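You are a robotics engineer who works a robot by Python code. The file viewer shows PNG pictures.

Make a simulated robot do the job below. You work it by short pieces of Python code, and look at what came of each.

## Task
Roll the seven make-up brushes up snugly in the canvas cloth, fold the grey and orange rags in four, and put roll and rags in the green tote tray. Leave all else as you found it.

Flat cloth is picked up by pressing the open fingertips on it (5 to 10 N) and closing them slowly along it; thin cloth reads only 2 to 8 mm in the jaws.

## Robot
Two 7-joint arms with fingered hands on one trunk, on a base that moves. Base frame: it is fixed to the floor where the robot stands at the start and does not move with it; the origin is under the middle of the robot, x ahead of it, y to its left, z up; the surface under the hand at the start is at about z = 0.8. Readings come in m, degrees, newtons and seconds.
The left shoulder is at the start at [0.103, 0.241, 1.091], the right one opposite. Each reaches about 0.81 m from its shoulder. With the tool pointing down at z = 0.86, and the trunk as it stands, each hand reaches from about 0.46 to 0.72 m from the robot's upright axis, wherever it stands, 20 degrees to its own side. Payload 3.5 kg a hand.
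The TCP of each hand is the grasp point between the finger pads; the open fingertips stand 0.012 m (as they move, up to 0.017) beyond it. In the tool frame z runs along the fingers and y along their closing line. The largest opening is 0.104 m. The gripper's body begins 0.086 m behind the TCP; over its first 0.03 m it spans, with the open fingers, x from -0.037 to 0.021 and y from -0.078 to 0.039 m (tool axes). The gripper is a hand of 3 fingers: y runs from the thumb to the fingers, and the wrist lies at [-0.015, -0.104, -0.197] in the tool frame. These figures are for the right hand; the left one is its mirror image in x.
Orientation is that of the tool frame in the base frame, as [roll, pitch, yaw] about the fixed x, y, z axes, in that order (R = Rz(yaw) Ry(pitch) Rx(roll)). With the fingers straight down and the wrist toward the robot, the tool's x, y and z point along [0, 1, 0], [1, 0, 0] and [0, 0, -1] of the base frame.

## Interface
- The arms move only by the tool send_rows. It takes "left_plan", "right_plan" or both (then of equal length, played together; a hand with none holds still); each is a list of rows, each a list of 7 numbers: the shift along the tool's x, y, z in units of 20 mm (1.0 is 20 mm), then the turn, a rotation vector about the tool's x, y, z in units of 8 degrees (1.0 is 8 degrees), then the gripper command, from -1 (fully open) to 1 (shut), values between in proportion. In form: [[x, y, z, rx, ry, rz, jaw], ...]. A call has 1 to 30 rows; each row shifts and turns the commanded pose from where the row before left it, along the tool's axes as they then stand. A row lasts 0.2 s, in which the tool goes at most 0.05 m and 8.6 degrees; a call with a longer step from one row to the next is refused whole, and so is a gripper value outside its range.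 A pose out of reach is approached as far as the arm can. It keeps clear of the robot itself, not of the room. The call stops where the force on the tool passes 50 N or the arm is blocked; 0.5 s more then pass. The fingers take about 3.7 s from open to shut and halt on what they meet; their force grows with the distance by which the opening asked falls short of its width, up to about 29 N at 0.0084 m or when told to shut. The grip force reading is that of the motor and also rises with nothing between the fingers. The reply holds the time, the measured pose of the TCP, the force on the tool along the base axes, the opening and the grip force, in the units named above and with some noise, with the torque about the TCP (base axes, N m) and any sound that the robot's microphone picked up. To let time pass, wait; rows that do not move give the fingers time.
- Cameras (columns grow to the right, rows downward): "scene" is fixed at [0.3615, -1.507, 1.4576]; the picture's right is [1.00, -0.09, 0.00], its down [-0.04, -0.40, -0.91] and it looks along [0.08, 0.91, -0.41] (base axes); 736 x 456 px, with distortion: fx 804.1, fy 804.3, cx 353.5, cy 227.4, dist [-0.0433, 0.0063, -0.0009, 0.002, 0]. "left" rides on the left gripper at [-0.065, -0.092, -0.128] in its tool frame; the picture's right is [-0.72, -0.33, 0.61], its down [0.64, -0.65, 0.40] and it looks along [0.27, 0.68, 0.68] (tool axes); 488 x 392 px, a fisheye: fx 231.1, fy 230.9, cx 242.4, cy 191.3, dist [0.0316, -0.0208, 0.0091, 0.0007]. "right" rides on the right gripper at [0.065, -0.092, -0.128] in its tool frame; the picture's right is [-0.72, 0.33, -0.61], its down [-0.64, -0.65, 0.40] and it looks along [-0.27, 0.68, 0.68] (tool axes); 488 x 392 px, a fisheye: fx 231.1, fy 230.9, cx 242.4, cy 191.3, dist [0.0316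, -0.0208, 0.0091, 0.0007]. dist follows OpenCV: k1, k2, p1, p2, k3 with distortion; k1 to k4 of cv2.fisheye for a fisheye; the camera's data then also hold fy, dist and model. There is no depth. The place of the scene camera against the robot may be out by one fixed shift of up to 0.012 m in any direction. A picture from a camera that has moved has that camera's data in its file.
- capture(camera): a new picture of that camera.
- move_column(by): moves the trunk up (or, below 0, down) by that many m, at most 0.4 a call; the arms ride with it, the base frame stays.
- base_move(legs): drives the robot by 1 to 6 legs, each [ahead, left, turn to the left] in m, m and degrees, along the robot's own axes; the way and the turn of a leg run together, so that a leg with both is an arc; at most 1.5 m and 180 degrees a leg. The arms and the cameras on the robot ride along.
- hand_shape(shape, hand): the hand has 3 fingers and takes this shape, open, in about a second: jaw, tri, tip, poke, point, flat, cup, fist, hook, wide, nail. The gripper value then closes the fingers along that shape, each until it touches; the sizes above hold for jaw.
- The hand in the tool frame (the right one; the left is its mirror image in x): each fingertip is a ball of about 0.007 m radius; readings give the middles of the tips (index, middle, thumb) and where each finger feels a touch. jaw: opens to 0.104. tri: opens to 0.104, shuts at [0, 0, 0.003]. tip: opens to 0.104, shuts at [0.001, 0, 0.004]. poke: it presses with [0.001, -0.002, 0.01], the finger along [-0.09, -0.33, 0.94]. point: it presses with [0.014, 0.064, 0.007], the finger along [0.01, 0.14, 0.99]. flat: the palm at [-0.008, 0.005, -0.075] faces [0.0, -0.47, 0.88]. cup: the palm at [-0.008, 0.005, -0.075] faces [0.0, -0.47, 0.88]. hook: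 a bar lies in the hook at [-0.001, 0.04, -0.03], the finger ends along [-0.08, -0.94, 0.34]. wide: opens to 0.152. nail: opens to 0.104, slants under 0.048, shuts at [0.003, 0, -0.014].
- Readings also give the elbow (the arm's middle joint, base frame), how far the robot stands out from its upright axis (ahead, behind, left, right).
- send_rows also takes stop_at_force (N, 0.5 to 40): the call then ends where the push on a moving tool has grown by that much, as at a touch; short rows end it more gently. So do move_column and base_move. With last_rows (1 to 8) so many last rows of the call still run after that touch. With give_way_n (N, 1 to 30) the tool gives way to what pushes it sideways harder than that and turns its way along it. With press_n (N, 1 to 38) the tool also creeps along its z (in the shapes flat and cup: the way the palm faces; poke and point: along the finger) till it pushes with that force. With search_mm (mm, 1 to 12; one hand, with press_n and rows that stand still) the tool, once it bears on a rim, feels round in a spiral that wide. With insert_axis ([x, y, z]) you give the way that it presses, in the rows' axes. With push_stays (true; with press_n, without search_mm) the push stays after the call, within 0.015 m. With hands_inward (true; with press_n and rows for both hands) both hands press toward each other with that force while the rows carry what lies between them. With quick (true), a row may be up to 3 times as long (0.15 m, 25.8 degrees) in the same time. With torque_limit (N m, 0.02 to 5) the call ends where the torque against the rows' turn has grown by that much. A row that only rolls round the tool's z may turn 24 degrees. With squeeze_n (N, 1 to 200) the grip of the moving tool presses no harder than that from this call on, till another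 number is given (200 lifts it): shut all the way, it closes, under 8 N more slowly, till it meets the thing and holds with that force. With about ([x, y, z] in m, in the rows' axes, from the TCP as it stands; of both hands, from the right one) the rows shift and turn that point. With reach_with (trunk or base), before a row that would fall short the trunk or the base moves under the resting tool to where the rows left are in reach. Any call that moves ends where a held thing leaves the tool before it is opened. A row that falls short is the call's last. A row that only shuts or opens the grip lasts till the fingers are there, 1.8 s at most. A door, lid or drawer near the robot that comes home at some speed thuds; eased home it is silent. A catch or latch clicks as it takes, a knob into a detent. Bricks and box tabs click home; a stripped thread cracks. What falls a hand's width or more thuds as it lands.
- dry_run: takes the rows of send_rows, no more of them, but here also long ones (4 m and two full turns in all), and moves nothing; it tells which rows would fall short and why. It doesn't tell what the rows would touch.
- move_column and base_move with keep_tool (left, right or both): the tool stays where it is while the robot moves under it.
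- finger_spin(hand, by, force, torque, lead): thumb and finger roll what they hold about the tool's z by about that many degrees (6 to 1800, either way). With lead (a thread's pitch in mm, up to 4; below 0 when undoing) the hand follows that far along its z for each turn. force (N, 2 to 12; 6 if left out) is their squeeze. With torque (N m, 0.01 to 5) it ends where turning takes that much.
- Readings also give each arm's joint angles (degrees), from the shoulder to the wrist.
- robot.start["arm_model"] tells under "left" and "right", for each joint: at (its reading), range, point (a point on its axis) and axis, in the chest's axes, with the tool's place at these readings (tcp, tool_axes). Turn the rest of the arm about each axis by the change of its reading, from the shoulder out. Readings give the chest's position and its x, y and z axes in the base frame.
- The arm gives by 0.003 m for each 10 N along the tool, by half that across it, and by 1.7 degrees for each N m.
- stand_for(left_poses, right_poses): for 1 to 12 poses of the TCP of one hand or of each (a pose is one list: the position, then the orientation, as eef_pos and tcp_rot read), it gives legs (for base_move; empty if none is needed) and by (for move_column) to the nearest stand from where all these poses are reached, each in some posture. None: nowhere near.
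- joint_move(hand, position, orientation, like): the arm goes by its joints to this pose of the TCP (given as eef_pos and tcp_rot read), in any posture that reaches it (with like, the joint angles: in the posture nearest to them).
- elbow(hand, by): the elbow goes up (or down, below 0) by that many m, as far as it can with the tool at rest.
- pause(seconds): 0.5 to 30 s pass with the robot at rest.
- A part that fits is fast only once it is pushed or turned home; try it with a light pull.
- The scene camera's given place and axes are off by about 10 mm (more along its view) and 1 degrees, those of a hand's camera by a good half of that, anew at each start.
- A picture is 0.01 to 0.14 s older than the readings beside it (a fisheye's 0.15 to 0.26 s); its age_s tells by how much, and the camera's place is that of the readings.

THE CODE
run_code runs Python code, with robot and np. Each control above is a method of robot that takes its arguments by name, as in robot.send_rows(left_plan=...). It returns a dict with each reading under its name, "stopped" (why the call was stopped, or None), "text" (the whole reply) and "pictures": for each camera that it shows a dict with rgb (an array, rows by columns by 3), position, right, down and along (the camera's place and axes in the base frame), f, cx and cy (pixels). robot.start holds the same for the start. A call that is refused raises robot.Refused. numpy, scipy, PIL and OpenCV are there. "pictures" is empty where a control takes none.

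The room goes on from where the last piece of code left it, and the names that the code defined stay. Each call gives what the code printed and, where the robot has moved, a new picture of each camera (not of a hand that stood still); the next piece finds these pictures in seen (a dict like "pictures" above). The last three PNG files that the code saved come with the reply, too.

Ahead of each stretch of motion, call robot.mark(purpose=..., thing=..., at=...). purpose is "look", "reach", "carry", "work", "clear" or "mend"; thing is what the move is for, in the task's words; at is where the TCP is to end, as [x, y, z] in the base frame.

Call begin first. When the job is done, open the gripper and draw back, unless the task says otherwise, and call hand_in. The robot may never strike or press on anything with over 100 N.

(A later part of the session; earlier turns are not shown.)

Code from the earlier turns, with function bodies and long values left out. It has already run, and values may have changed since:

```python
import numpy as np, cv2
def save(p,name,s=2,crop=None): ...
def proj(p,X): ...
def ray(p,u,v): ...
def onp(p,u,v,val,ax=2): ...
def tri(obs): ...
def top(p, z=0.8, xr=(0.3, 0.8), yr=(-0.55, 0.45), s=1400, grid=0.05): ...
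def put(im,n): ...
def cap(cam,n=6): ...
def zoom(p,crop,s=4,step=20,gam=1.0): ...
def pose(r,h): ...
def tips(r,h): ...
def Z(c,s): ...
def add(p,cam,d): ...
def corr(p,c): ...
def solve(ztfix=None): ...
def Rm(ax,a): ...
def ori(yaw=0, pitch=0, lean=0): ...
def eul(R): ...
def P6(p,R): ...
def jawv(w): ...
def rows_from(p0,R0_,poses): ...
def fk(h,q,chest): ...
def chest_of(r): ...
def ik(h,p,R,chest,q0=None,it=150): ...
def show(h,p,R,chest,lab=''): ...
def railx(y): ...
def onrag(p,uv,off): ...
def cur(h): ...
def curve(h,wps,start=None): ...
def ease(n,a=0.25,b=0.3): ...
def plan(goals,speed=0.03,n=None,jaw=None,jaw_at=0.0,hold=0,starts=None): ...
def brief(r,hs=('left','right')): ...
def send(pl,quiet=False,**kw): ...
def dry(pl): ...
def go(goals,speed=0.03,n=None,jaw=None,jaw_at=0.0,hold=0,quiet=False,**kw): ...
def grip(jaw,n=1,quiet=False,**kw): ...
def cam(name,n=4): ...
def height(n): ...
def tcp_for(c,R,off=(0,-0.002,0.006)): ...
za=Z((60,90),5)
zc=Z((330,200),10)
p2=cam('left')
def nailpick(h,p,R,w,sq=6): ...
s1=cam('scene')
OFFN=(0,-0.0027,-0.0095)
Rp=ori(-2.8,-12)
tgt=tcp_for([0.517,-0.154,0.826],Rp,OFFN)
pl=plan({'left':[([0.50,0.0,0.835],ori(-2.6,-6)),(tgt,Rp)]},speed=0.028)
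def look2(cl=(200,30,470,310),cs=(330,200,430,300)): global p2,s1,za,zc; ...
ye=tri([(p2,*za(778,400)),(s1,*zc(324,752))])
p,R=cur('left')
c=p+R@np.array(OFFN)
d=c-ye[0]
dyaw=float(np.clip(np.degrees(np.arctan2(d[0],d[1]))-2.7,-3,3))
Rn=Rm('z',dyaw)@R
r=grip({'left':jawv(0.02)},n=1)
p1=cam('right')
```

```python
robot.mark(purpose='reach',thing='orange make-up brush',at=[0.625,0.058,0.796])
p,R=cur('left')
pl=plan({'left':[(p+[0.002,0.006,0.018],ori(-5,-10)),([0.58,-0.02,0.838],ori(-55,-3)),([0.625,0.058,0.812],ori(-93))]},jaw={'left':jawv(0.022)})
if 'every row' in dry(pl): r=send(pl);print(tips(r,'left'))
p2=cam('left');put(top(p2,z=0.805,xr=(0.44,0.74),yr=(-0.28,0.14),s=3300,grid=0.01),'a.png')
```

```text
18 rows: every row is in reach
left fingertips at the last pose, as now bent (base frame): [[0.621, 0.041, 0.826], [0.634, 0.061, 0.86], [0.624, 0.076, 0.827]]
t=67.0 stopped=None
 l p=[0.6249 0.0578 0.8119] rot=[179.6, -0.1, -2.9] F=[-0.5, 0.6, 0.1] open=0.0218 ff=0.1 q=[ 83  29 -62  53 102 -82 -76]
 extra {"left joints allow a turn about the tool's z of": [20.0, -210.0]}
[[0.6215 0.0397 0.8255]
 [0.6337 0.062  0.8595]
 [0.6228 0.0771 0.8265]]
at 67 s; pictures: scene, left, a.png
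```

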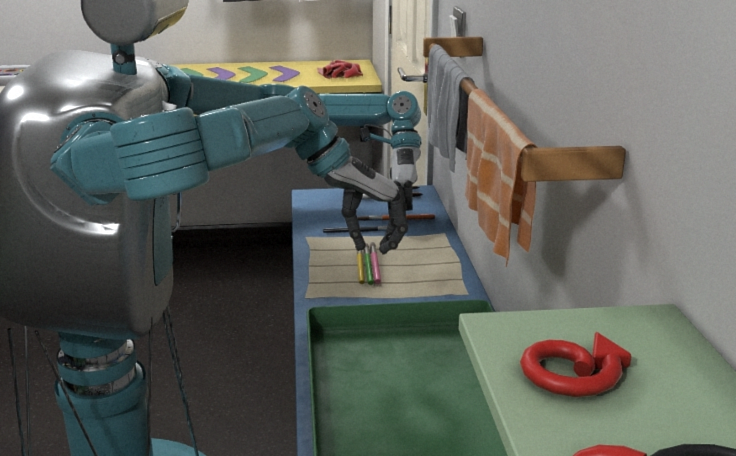

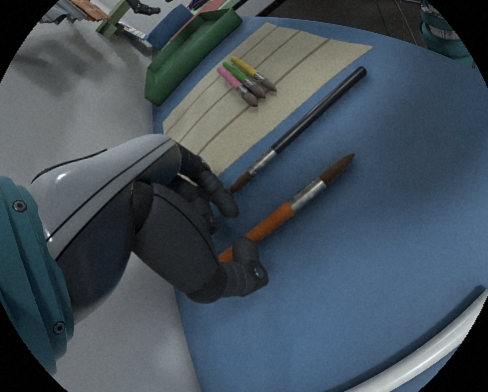

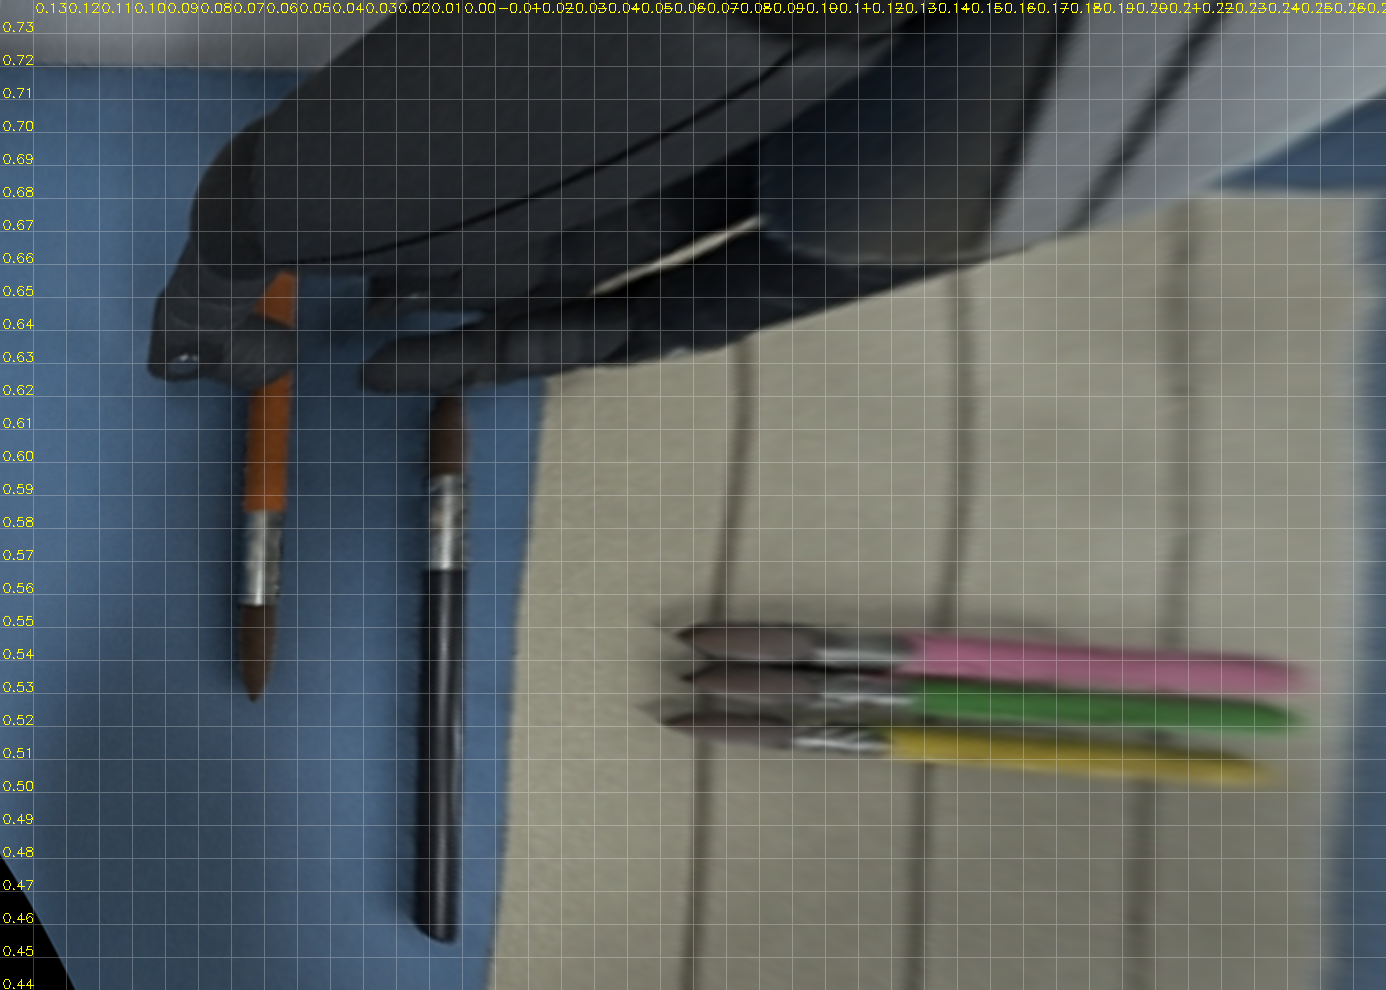

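```python
r=nailpick('left',[0.6255,0.0572,0.797],ori(-93),0.022)
def carry(c,Rp,via,thing,up=0.009,speed=0.028):
    robot.mark(purpose='carry',thing=thing,at=list(tcp_for(c,Rp,OFFN)))
    p,R=cur('left')
    pl=plan({'left':[(p+[0,0,0.02],R)]+via+[(tcp_for(np.array(c)+[0,0,up],Rp,OFFN),Rp)]},speed=speed)
    if 'every row' in dry(pl): return send(pl)
if r['left_finger_force']>4 and r['left_opening']>0.001:
    r=carry([0.5035,-0.146,0.8145],ori(-2.8,-12),[([0.575,-0.03,0.835],ori(-50,-5))],'orange make-up brush')
look2((140,60,420,340))
```

```text
down [0.6256, 0.057, 0.7941] [-0.1, -0.2, 0.5] None
t=71.0 stopped=None
 l p=[0.6255 0.0565 0.7934] rot=[-179.9, -0.1, -3.3] F=[-0.6, 0.5, 4.3] open=0.0052 ff=6.6 q=[ 82  28 -62  51 100 -82 -78]
 extra {'left_mean force': [-0.73, 0.28, 3.96], 'left_touch': [[-0.0036, 0.0038, -0.0113], None, [-0.0032, -0.0069, -0.0141]], 'right_mean force': [0.72, 0.23, 0.91], "left joints allow a turn about the tool's z of": [20.0, -210.0]}
[[-0.0038, 0.0075, -0.0136], [0.0092, -0.0029, -0.0565], [-0.0026, -0.0124, -0.016]]
20 rows: every row is in reach
left fingertips at the last pose, as now bent (base frame): [[0.514, -0.151, 0.828], [0.495, -0.137, 0.867], [0.494, -0.149, 0.826]]
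t=75.5 stopped=None
 l p=[ 0.5086 -0.146   0.8127] rot=[168.2, -0.2, 87.6] F=[0.3, 0.7, 0.4] open=0.0041 ff=5.7 q=[  65   14  -75  116    7 -101   75]
 extra {'left_touch': [[-0.0027, 0.0015, -0.0105], None, [-0.0032, -0.007, -0.0121]], "left joints allow a turn about the tool's z of": [250.0, -20.0]}
at 76 s; pictures: scene, left, a.png, c.png
```

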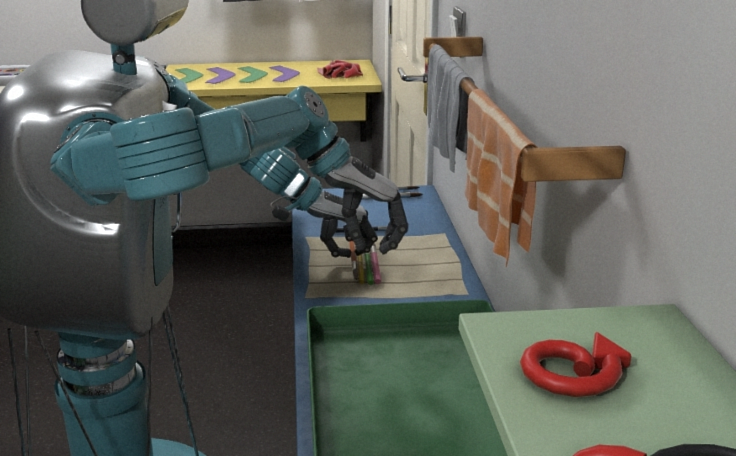

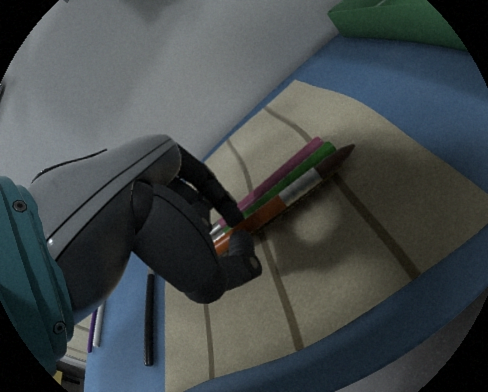

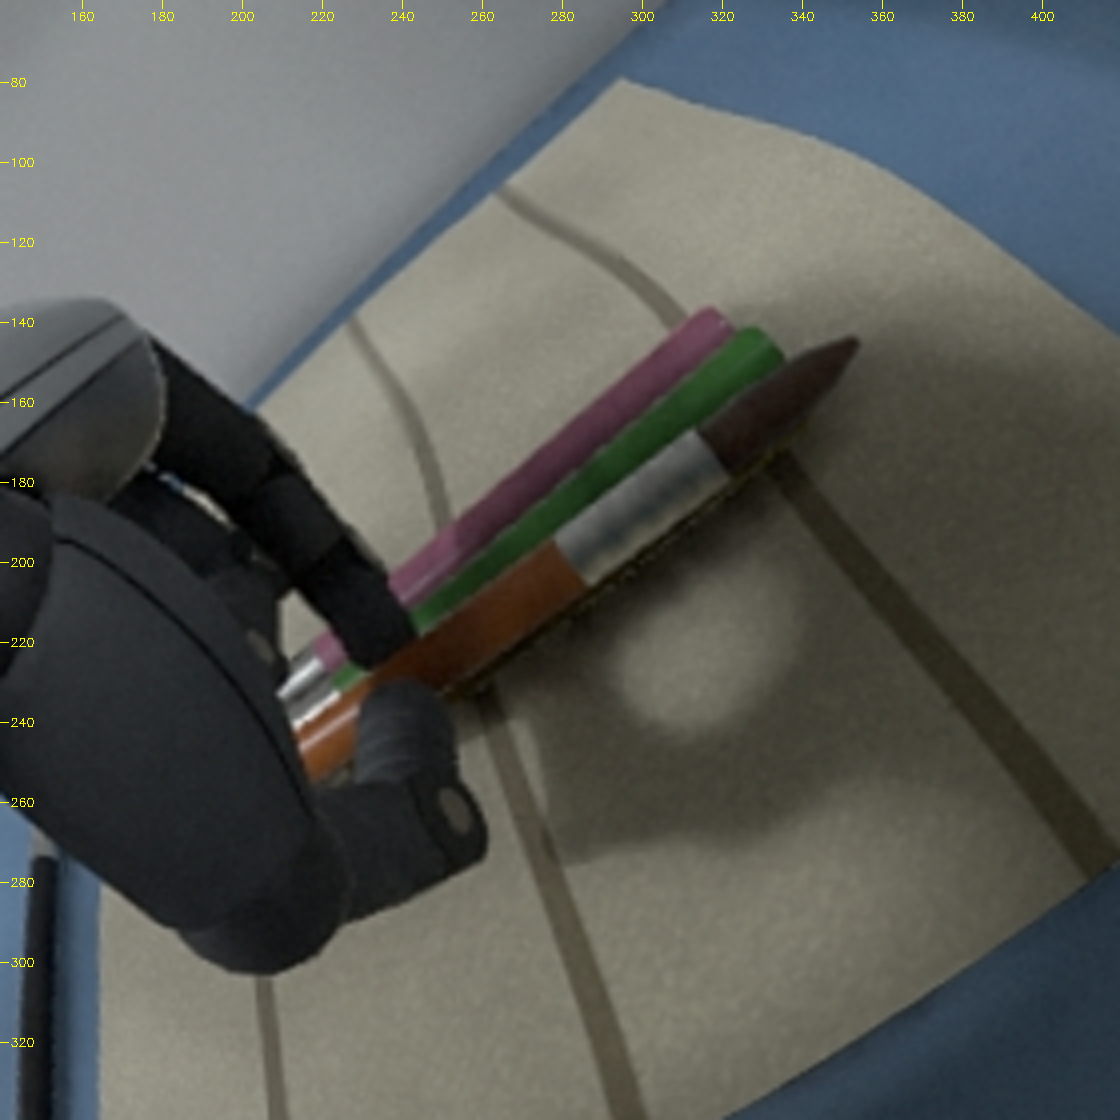

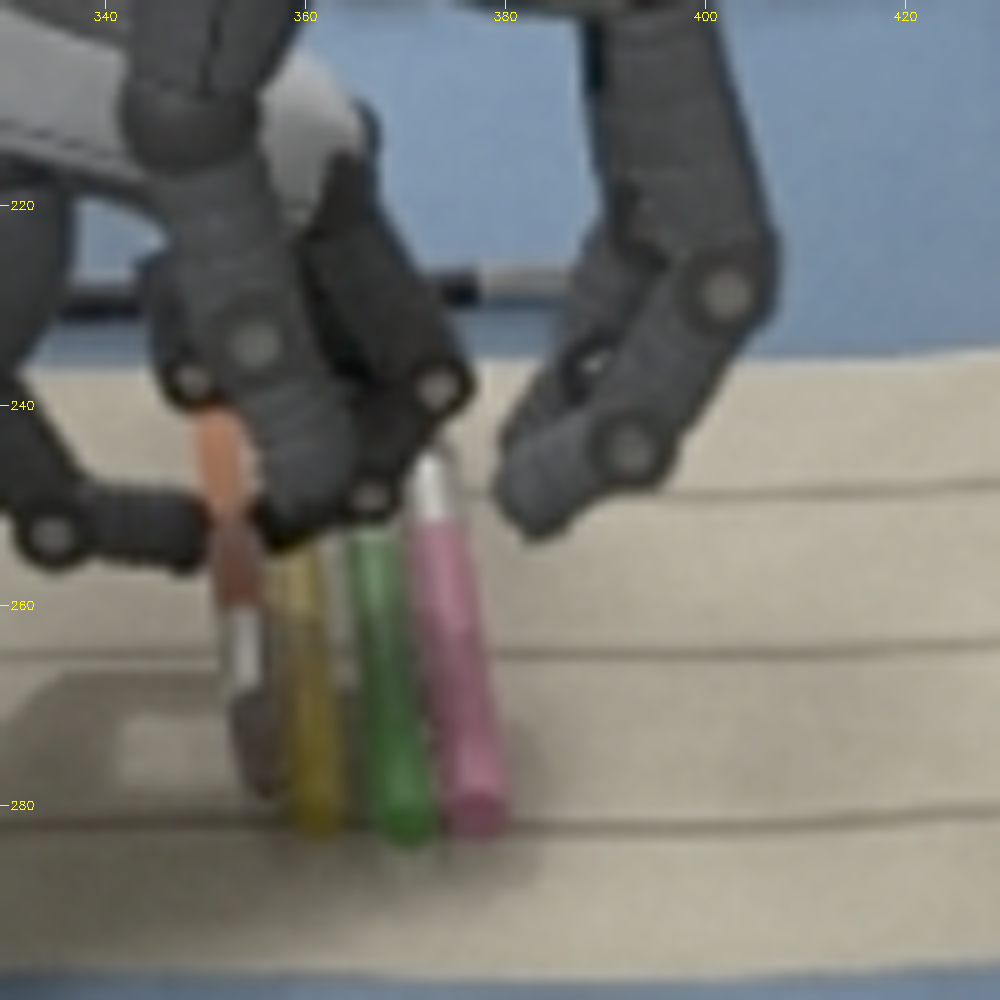

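```python
p,R=cur('left')
r=go({'left':[(p+[0.0003,0.001,-0.0085],R)]},n=2,quiet=True)
robot.mark(purpose='clear',thing='orange make-up brush',at=list(cur('left')[0]+[0,0,0.02]))
r=grip({'left':jawv(0.02)},n=1,quiet=True)
robot.mark(purpose='reach',thing='black make-up brush',at=[0.541,0.0055,0.796])
p,R=cur('left')
pl=plan({'left':[(p+[0.002,0.004,0.016],ori(-6,-10)),([0.53,-0.05,0.832],ori(-55,-3)),([0.541,0.0055,0.812],ori(-91.7))]},jaw={'left':jawv(0.021)})
if 'every row' in dry(pl): r=send(pl);print(tips(r,'left'))
p2=cam('left');put(top(p2,z=0.805,xr=(0.42,0.72),yr=(-0.28,0.14),s=3300,grid=0.01),'a.png')
p1=cam('right');put(top(p1,z=0.8065,xr=(0.45,0.65),yr=(-0.3,0.0),s=4000,grid=0.01),'b.png')
s1=cam('scene');put(zoom(s1,(330,200,430,300),10,gam=0.7),'c.png')
```

```text
18 rows: every row is in reach
left fingertips at the last pose, as now bent (base frame): [[0.538, -0.011, 0.825], [0.55, 0.009, 0.862], [0.539, 0.024, 0.827]]
t=81.4 stopped=None
 l p=[0.541  0.0058 0.8119] rot=[179.7, -0.1, -1.6] F=[-0.2, 0.1, 0.2] open=0.0196 ff=0.1 q=[ 76  40 -65  88  98 -72 -53]
 extra {"left joints allow a turn about the tool's z of": [130.0, -200.0]}
[[ 0.5388 -0.0114  0.8247]
 [ 0.5502  0.0098  0.8591]
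 [ 0.5382  0.024   0.8274]]
at 81 s; pictures: scene, left, a.png, b.png, c.png
```

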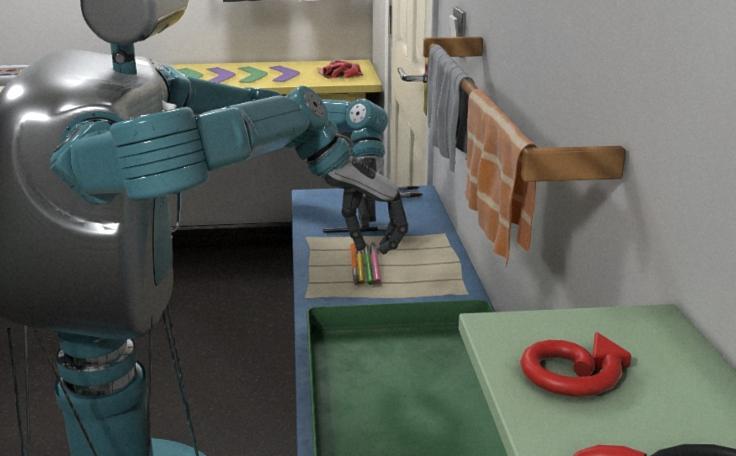

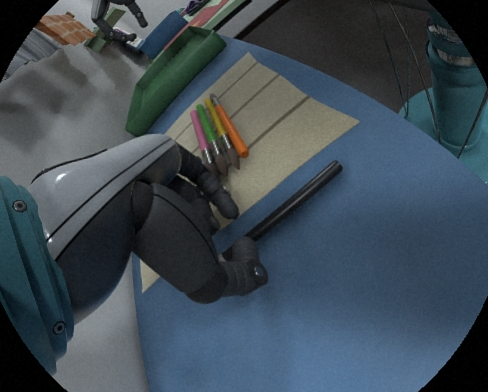

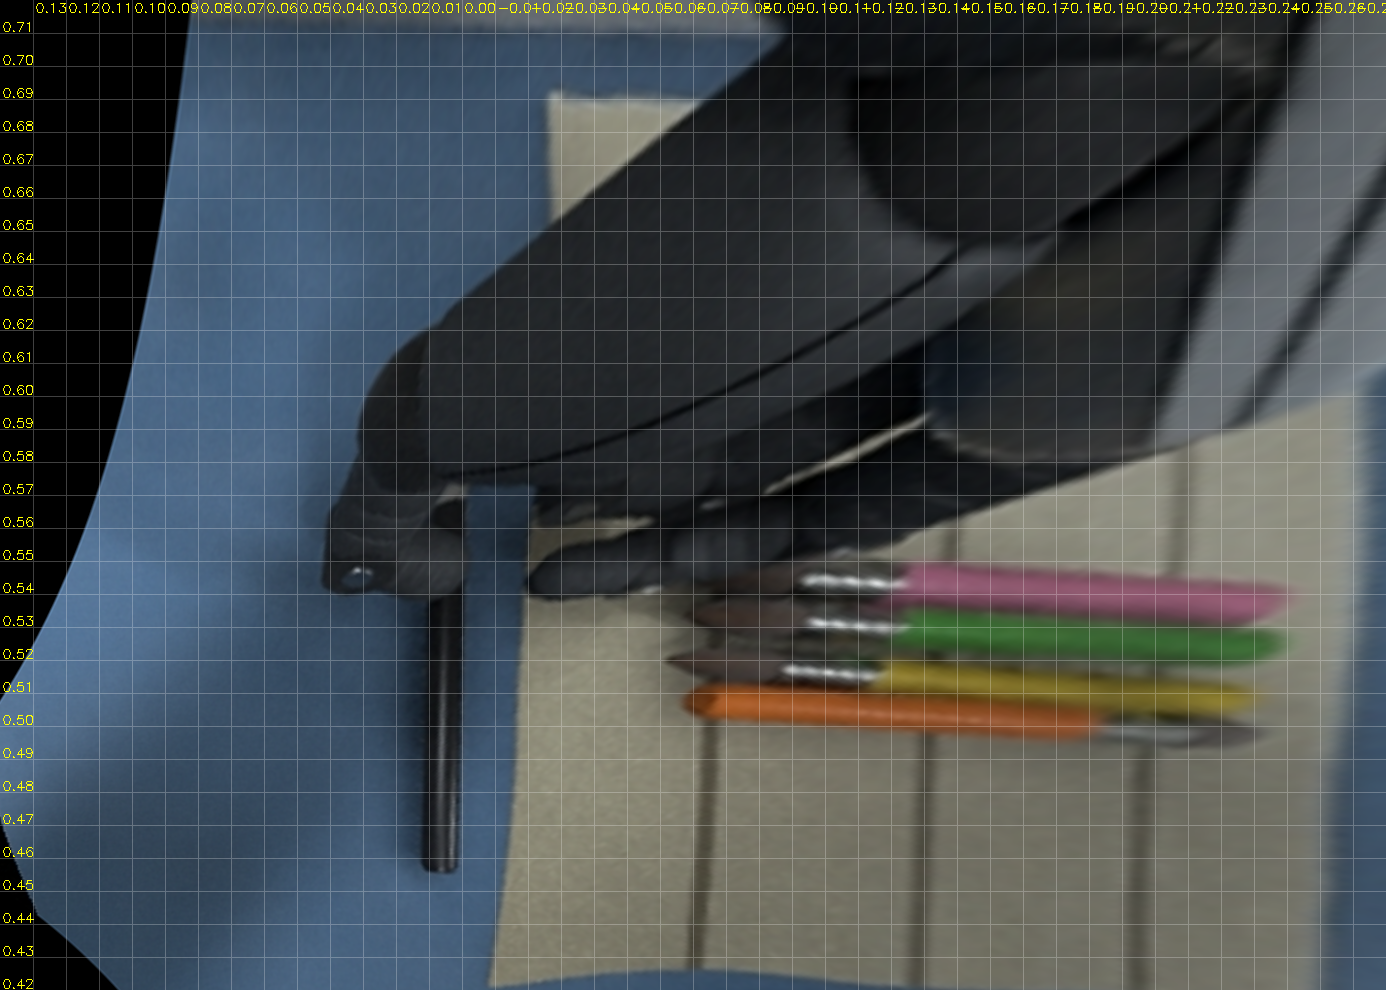

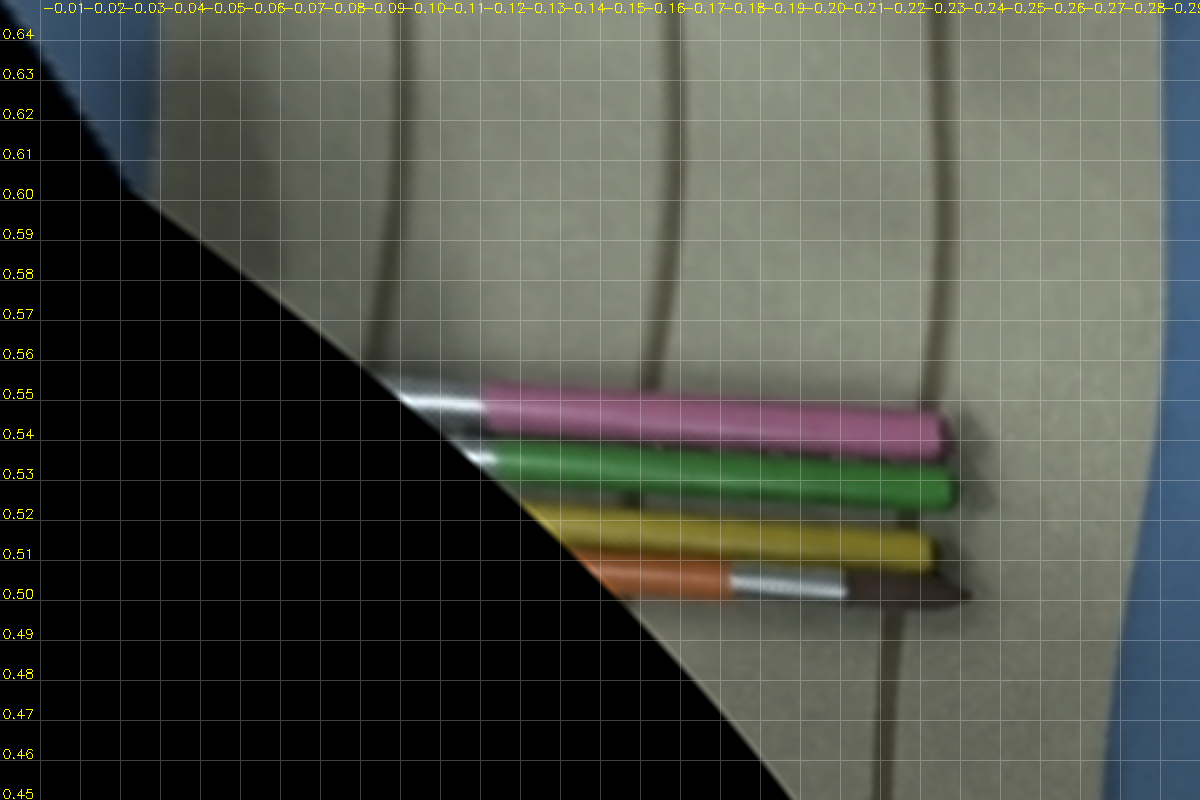

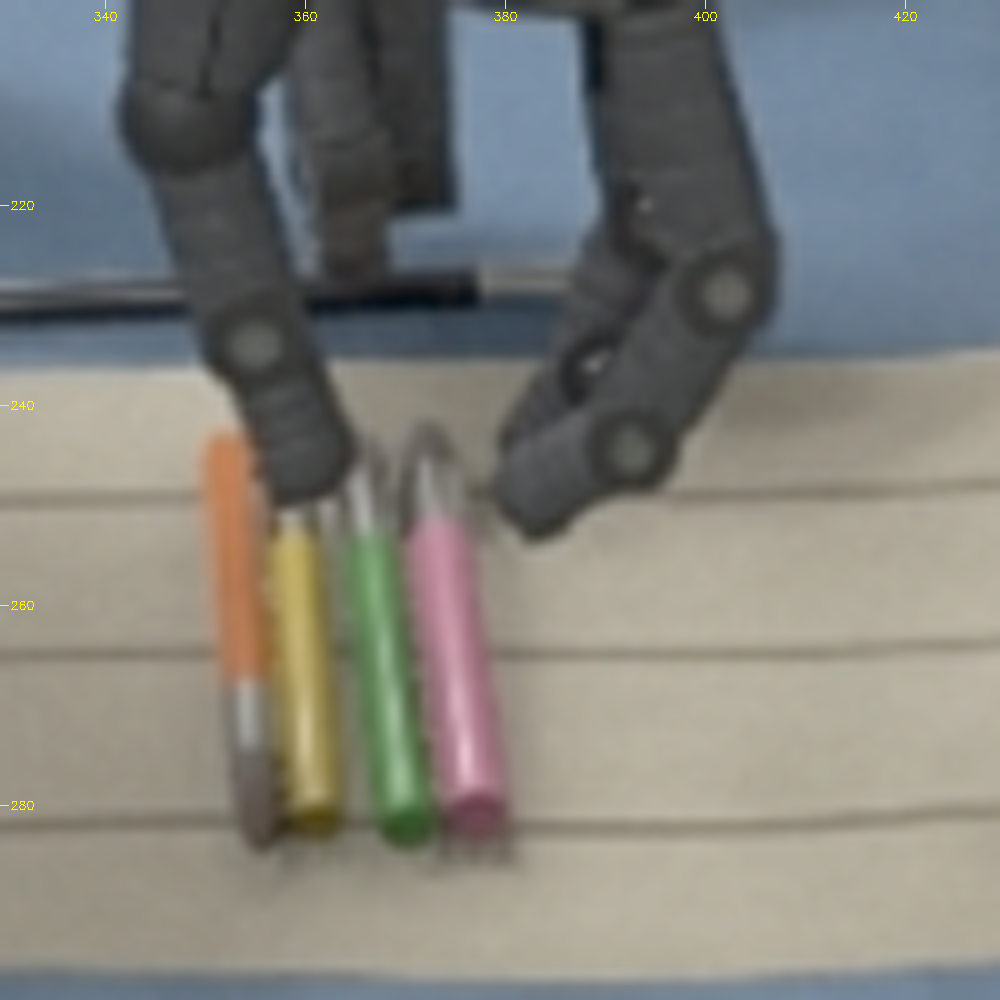

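```python
r=nailpick('left',[0.541,0.0064,0.797],ori(-91.7),0.021)
if r['left_finger_force']>4 and r['left_opening']>0.001:
    r=carry([0.5372,-0.154,0.8185],ori(-3.3,-3),[([0.54,-0.07,0.838],ori(-45,-2))],'black make-up brush',up=0.010)
look2((140,60,420,340))
```

```text
down [0.5412, 0.0066, 0.7957] [0.1, 0.4, 0.6] None
t=85.2 stopped=None
 l p=[0.5414 0.0065 0.795 ] rot=[-179.7, -0.1, -2.0] F=[0.1, 0.4, 3.0] open=0.0041 ff=6.2 q=[ 75  40 -65  87  97 -71 -54]
 extra {'left_mean force': [0.14, 0.42, 2.82], 'left_touch': [[-0.001, 0.0017, -0.0085], None, [-0.0004, -0.0067, -0.0108]], 'right_mean force': [0.49, 0.35, 0.24], "left joints allow a turn about the tool's z of": [130.0, -200.0]}
[[-0.0039, 0.0069, -0.0141], [0.0079, -0.0042, -0.0562], [-0.0033, -0.0117, -0.0151]]
19 rows: every row is in reach
left fingertips at the last pose, as now bent (base frame): [[0.546, -0.159, 0.832], [0.534, -0.146, 0.873], [0.527, -0.157, 0.832]]
t=89.5 stopped=None
 l p=[ 0.5403 -0.1541  0.8177] rot=[177.0, 0.0, 86.8] F=[0.0, 0.3, 0.3] open=0.0041 ff=6.0 q=[ 74  12 -74 104  24 -96  74]
 extra {'left_touch': [[-0.0016, 0.0015, -0.0096], None, [-0.0002, -0.007, -0.0108]], "left joints allow a turn about the tool's z of": [160.0, -110.0]}
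at 90 s; pictures: scene, left, a.png, c.png
```

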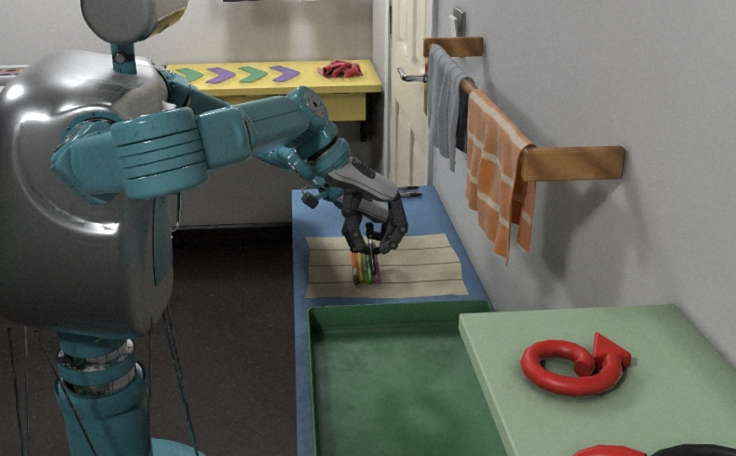

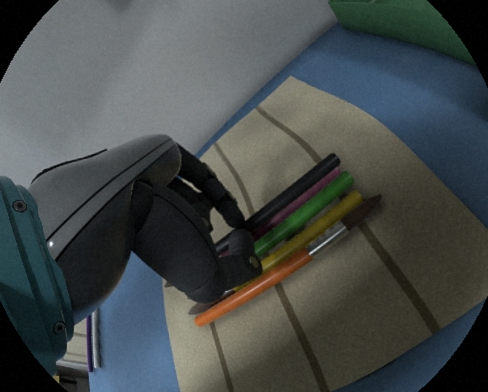

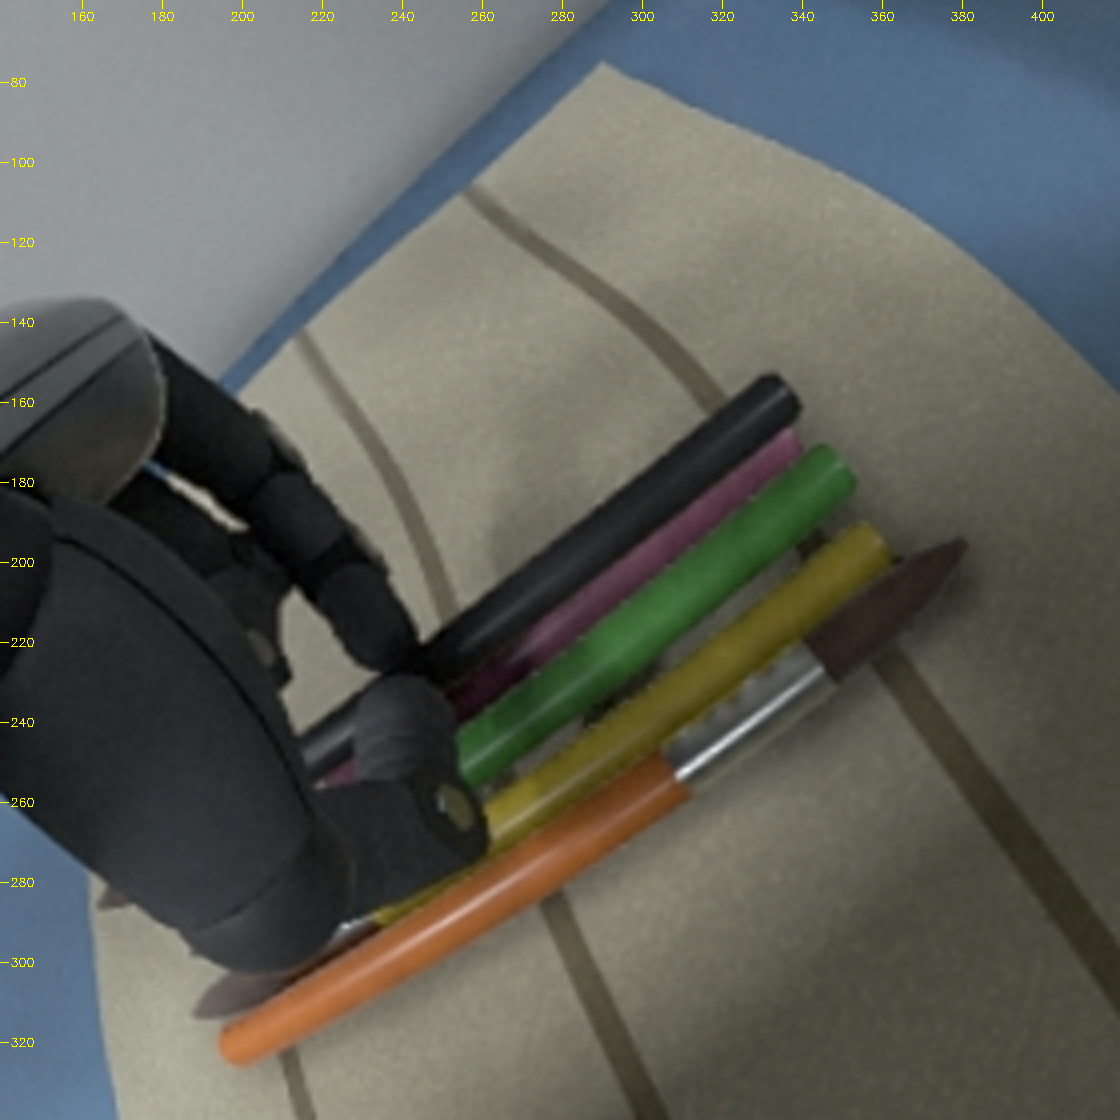

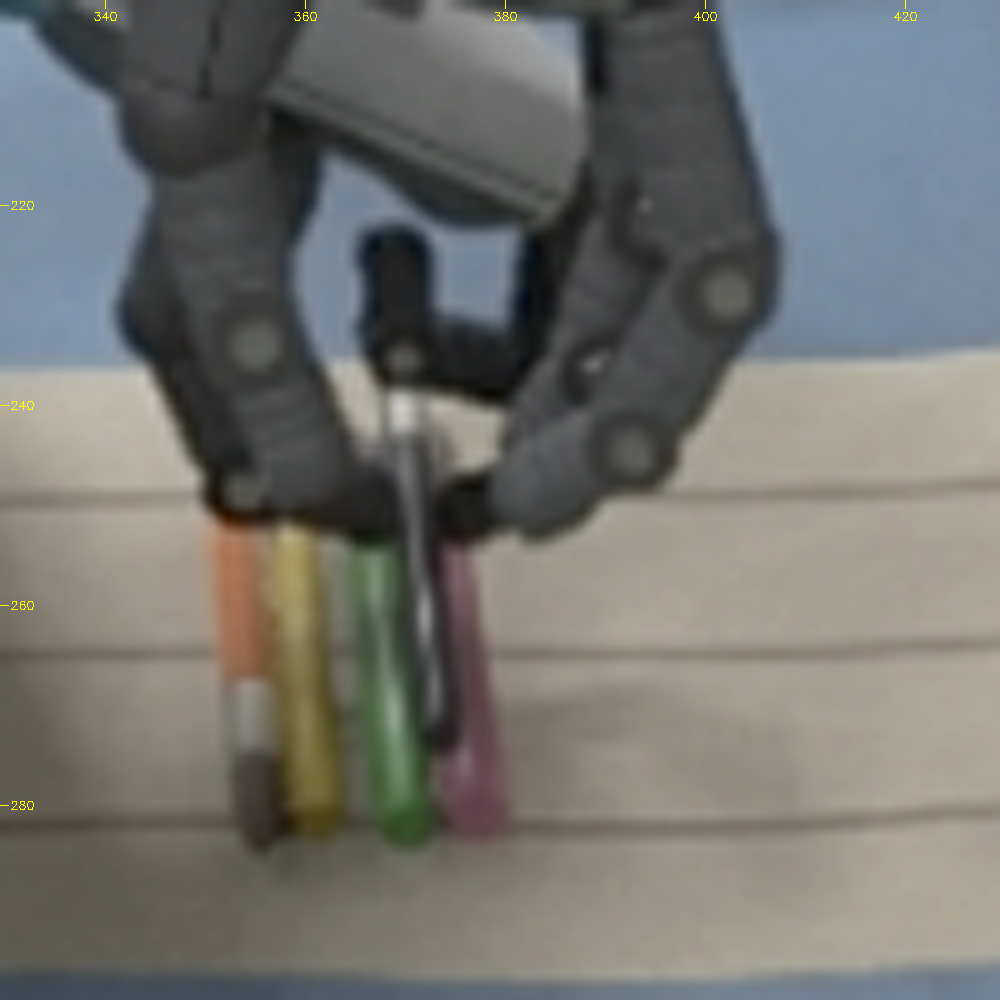

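```python
p,R=cur('left')
r=go({'left':[(p+[0,0.001,-0.0088],R)]},n=3,quiet=True)
robot.mark(purpose='clear',thing='black make-up brush',at=list(cur('left')[0]+[0,0,0.02]))
r=grip({'left':jawv(0.02)},n=1,quiet=True)
robot.mark(purpose='reach',thing='purple make-up brush',at=[0.611,0.234,0.796])
p,R=cur('left')
pl=plan({'left':[(p+[0.0,0.004,0.018],ori(-5,-3)),([0.57,0.07,0.845],ori(-55,0)),([0.611,0.2335,0.815],ori(-89.5))]},jaw={'left':jawv(0.019)},speed=0.035)
if 'every row' in dry(pl): r=send(pl);print(tips(r,'left'))
p2=cam('left');put(top(p2,z=0.805,xr=(0.46,0.74),yr=(0.1,0.3),s=4000,grid=0.01),'a.png')
s1=cam('scene');put(zoom(s1,(330,200,430,300),10,gam=0.7),'c.png')
```

```text
17 rows: every row is in reach
left fingertips at the last pose, as now bent (base frame): [[0.607, 0.217, 0.827], [0.618, 0.238, 0.863], [0.608, 0.252, 0.829]]
t=95.4 stopped=None
 l p=[0.6098 0.2338 0.8142] rot=[179.7, 0.1, 0.8] F=[-0.3, 0.0, 0.4] open=0.0189 ff=0.1 q=[ 85  38 -57  32 102 -94 -98]
 extra {"left joints allow a turn about the tool's z of": [0.0, -230.0]}
[[0.6072 0.2165 0.8275]
 [0.6184 0.2388 0.8615]
 [0.6078 0.2518 0.8294]]
at 95 s; pictures: scene, left, a.png, c.png
```

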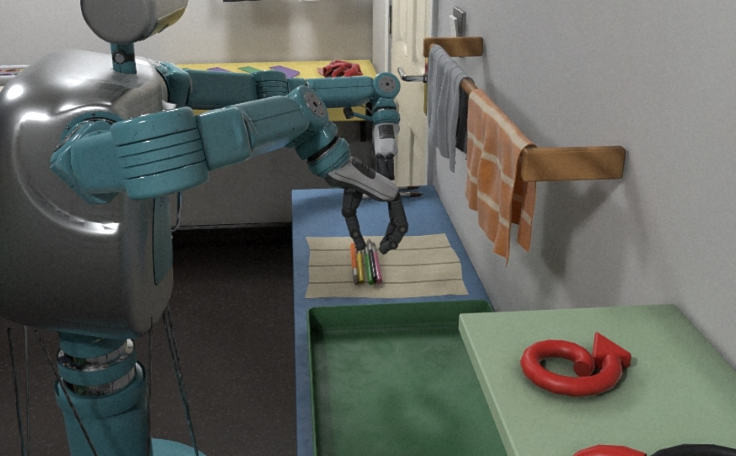

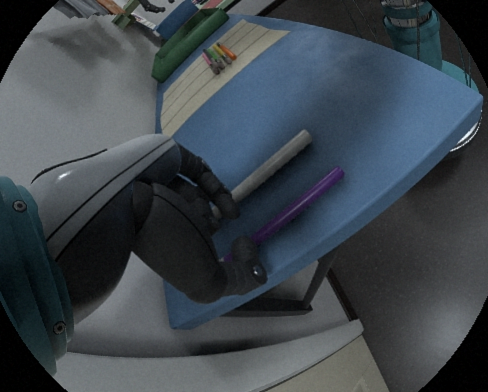

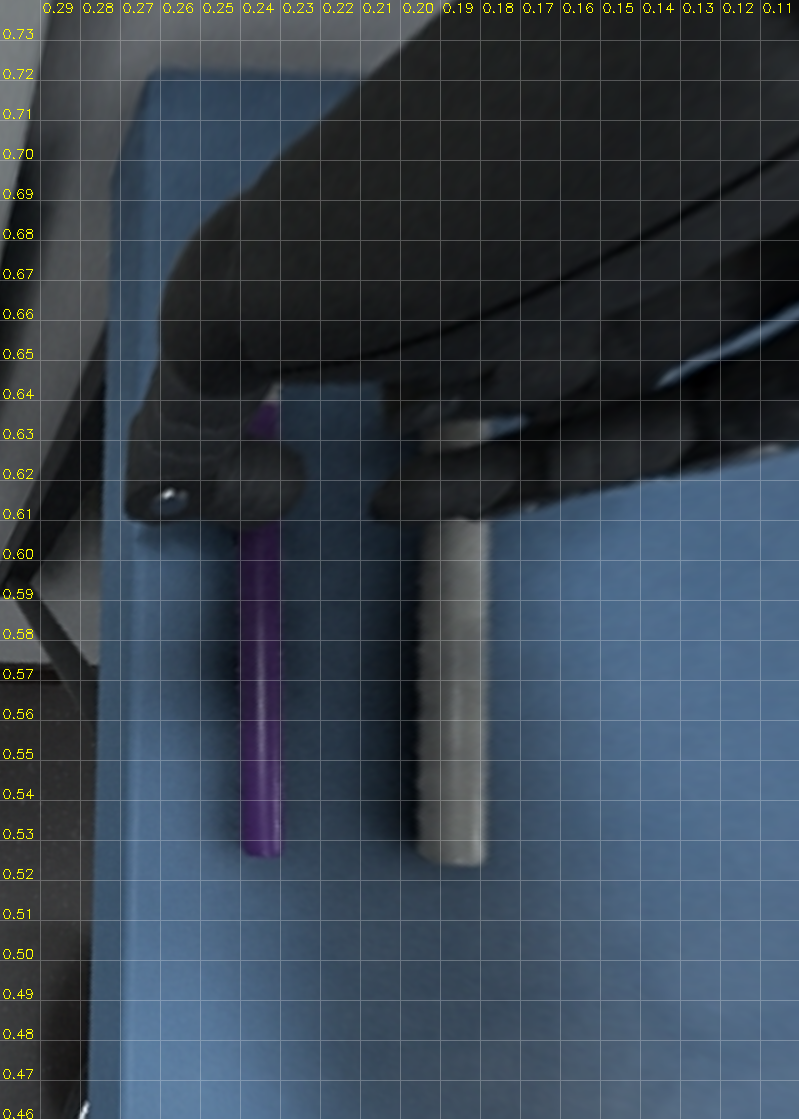

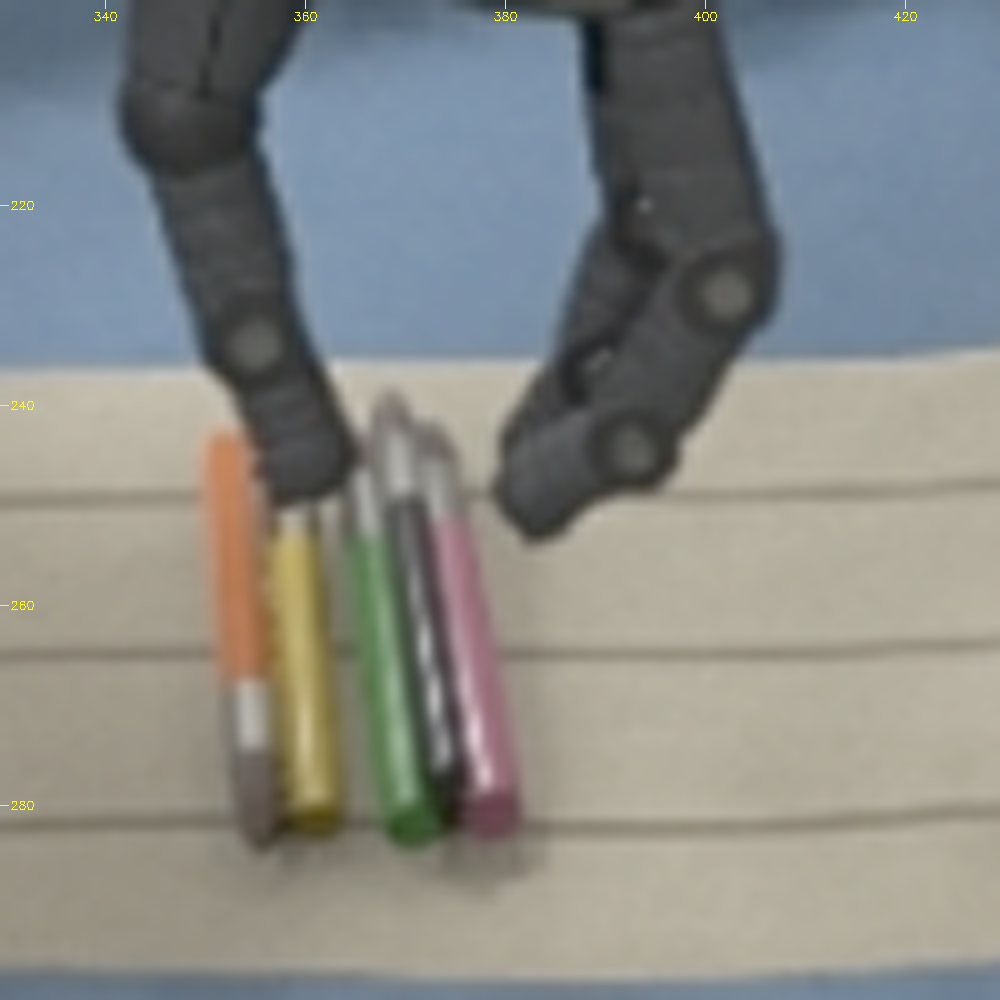

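```python
t=dry(plan({'left':[([0.607,0.2348,0.792],ori(-89))]},n=4))
if 'every row' in t:
    r=nailpick('left',[0.607,0.2348,0.797],ori(-89),0.019)
    if r['left_finger_force']>4 and r['left_opening']>0.0005:
        r=carry([0.5095,-0.156,0.8145],ori(-2.5,-5),[([0.565,0.05,0.845],ori(-45,-2))],'purple make-up brush',up=0.016,speed=0.033)
look2((140,60,420,340))
```

```text
4 rows: every row is in reach
left fingertips at the last pose, as now bent (base frame): [[0.604, 0.218, 0.804], [0.616, 0.239, 0.839], [0.605, 0.253, 0.807]]
down [0.6072, 0.2349, 0.7942] [0.2, 0.2, 0.3] None
t=99.6 stopped=None
 l p=[0.607  0.2344 0.7936] rot=[-179.7, 0.2, 0.8] F=[-0.1, 0.8, 2.7] open=0.0033 ff=6.1 q=[ 83  38 -57  32 101 -93 -99]
 extra {'left_mean force': [-0.45, 0.72, 3.37], 'left_touch': [[-0.0029, 0.0029, -0.0104], None, [-0.0032, -0.0068, -0.0127]], 'right_mean force': [0.55, -0.05, -0.09], "left joints allow a turn about the tool's z of": [0.0, -230.0]}
[[-0.0042, 0.0065, -0.0142], [0.0075, -0.0027, -0.0565], [-0.0028, -0.0126, -0.0161]]
20 rows: every row is in reach
left fingertips at the last pose, as now bent (base frame): [[0.518, -0.16, 0.835], [0.505, -0.148, 0.877], [0.5, -0.158, 0.835]]
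t=104.0 stopped=None
 l p=[ 0.5129 -0.1563  0.82  ] rot=[175.1, 0.1, 87.3] F=[-0.1, 0.6, 0.7] open=0.0015 ff=6.2 q=[  69   11  -73  110   18 -102   75]
 extra {'left_touch': [[-0.0024, 0.0021, -0.0097], None, [-0.002, -0.0066, -0.0125]], "left joints allow a turn about the tool's z of": [230.0, -20.0]}
at 104 s; pictures: scene, left, a.png, c.png
```

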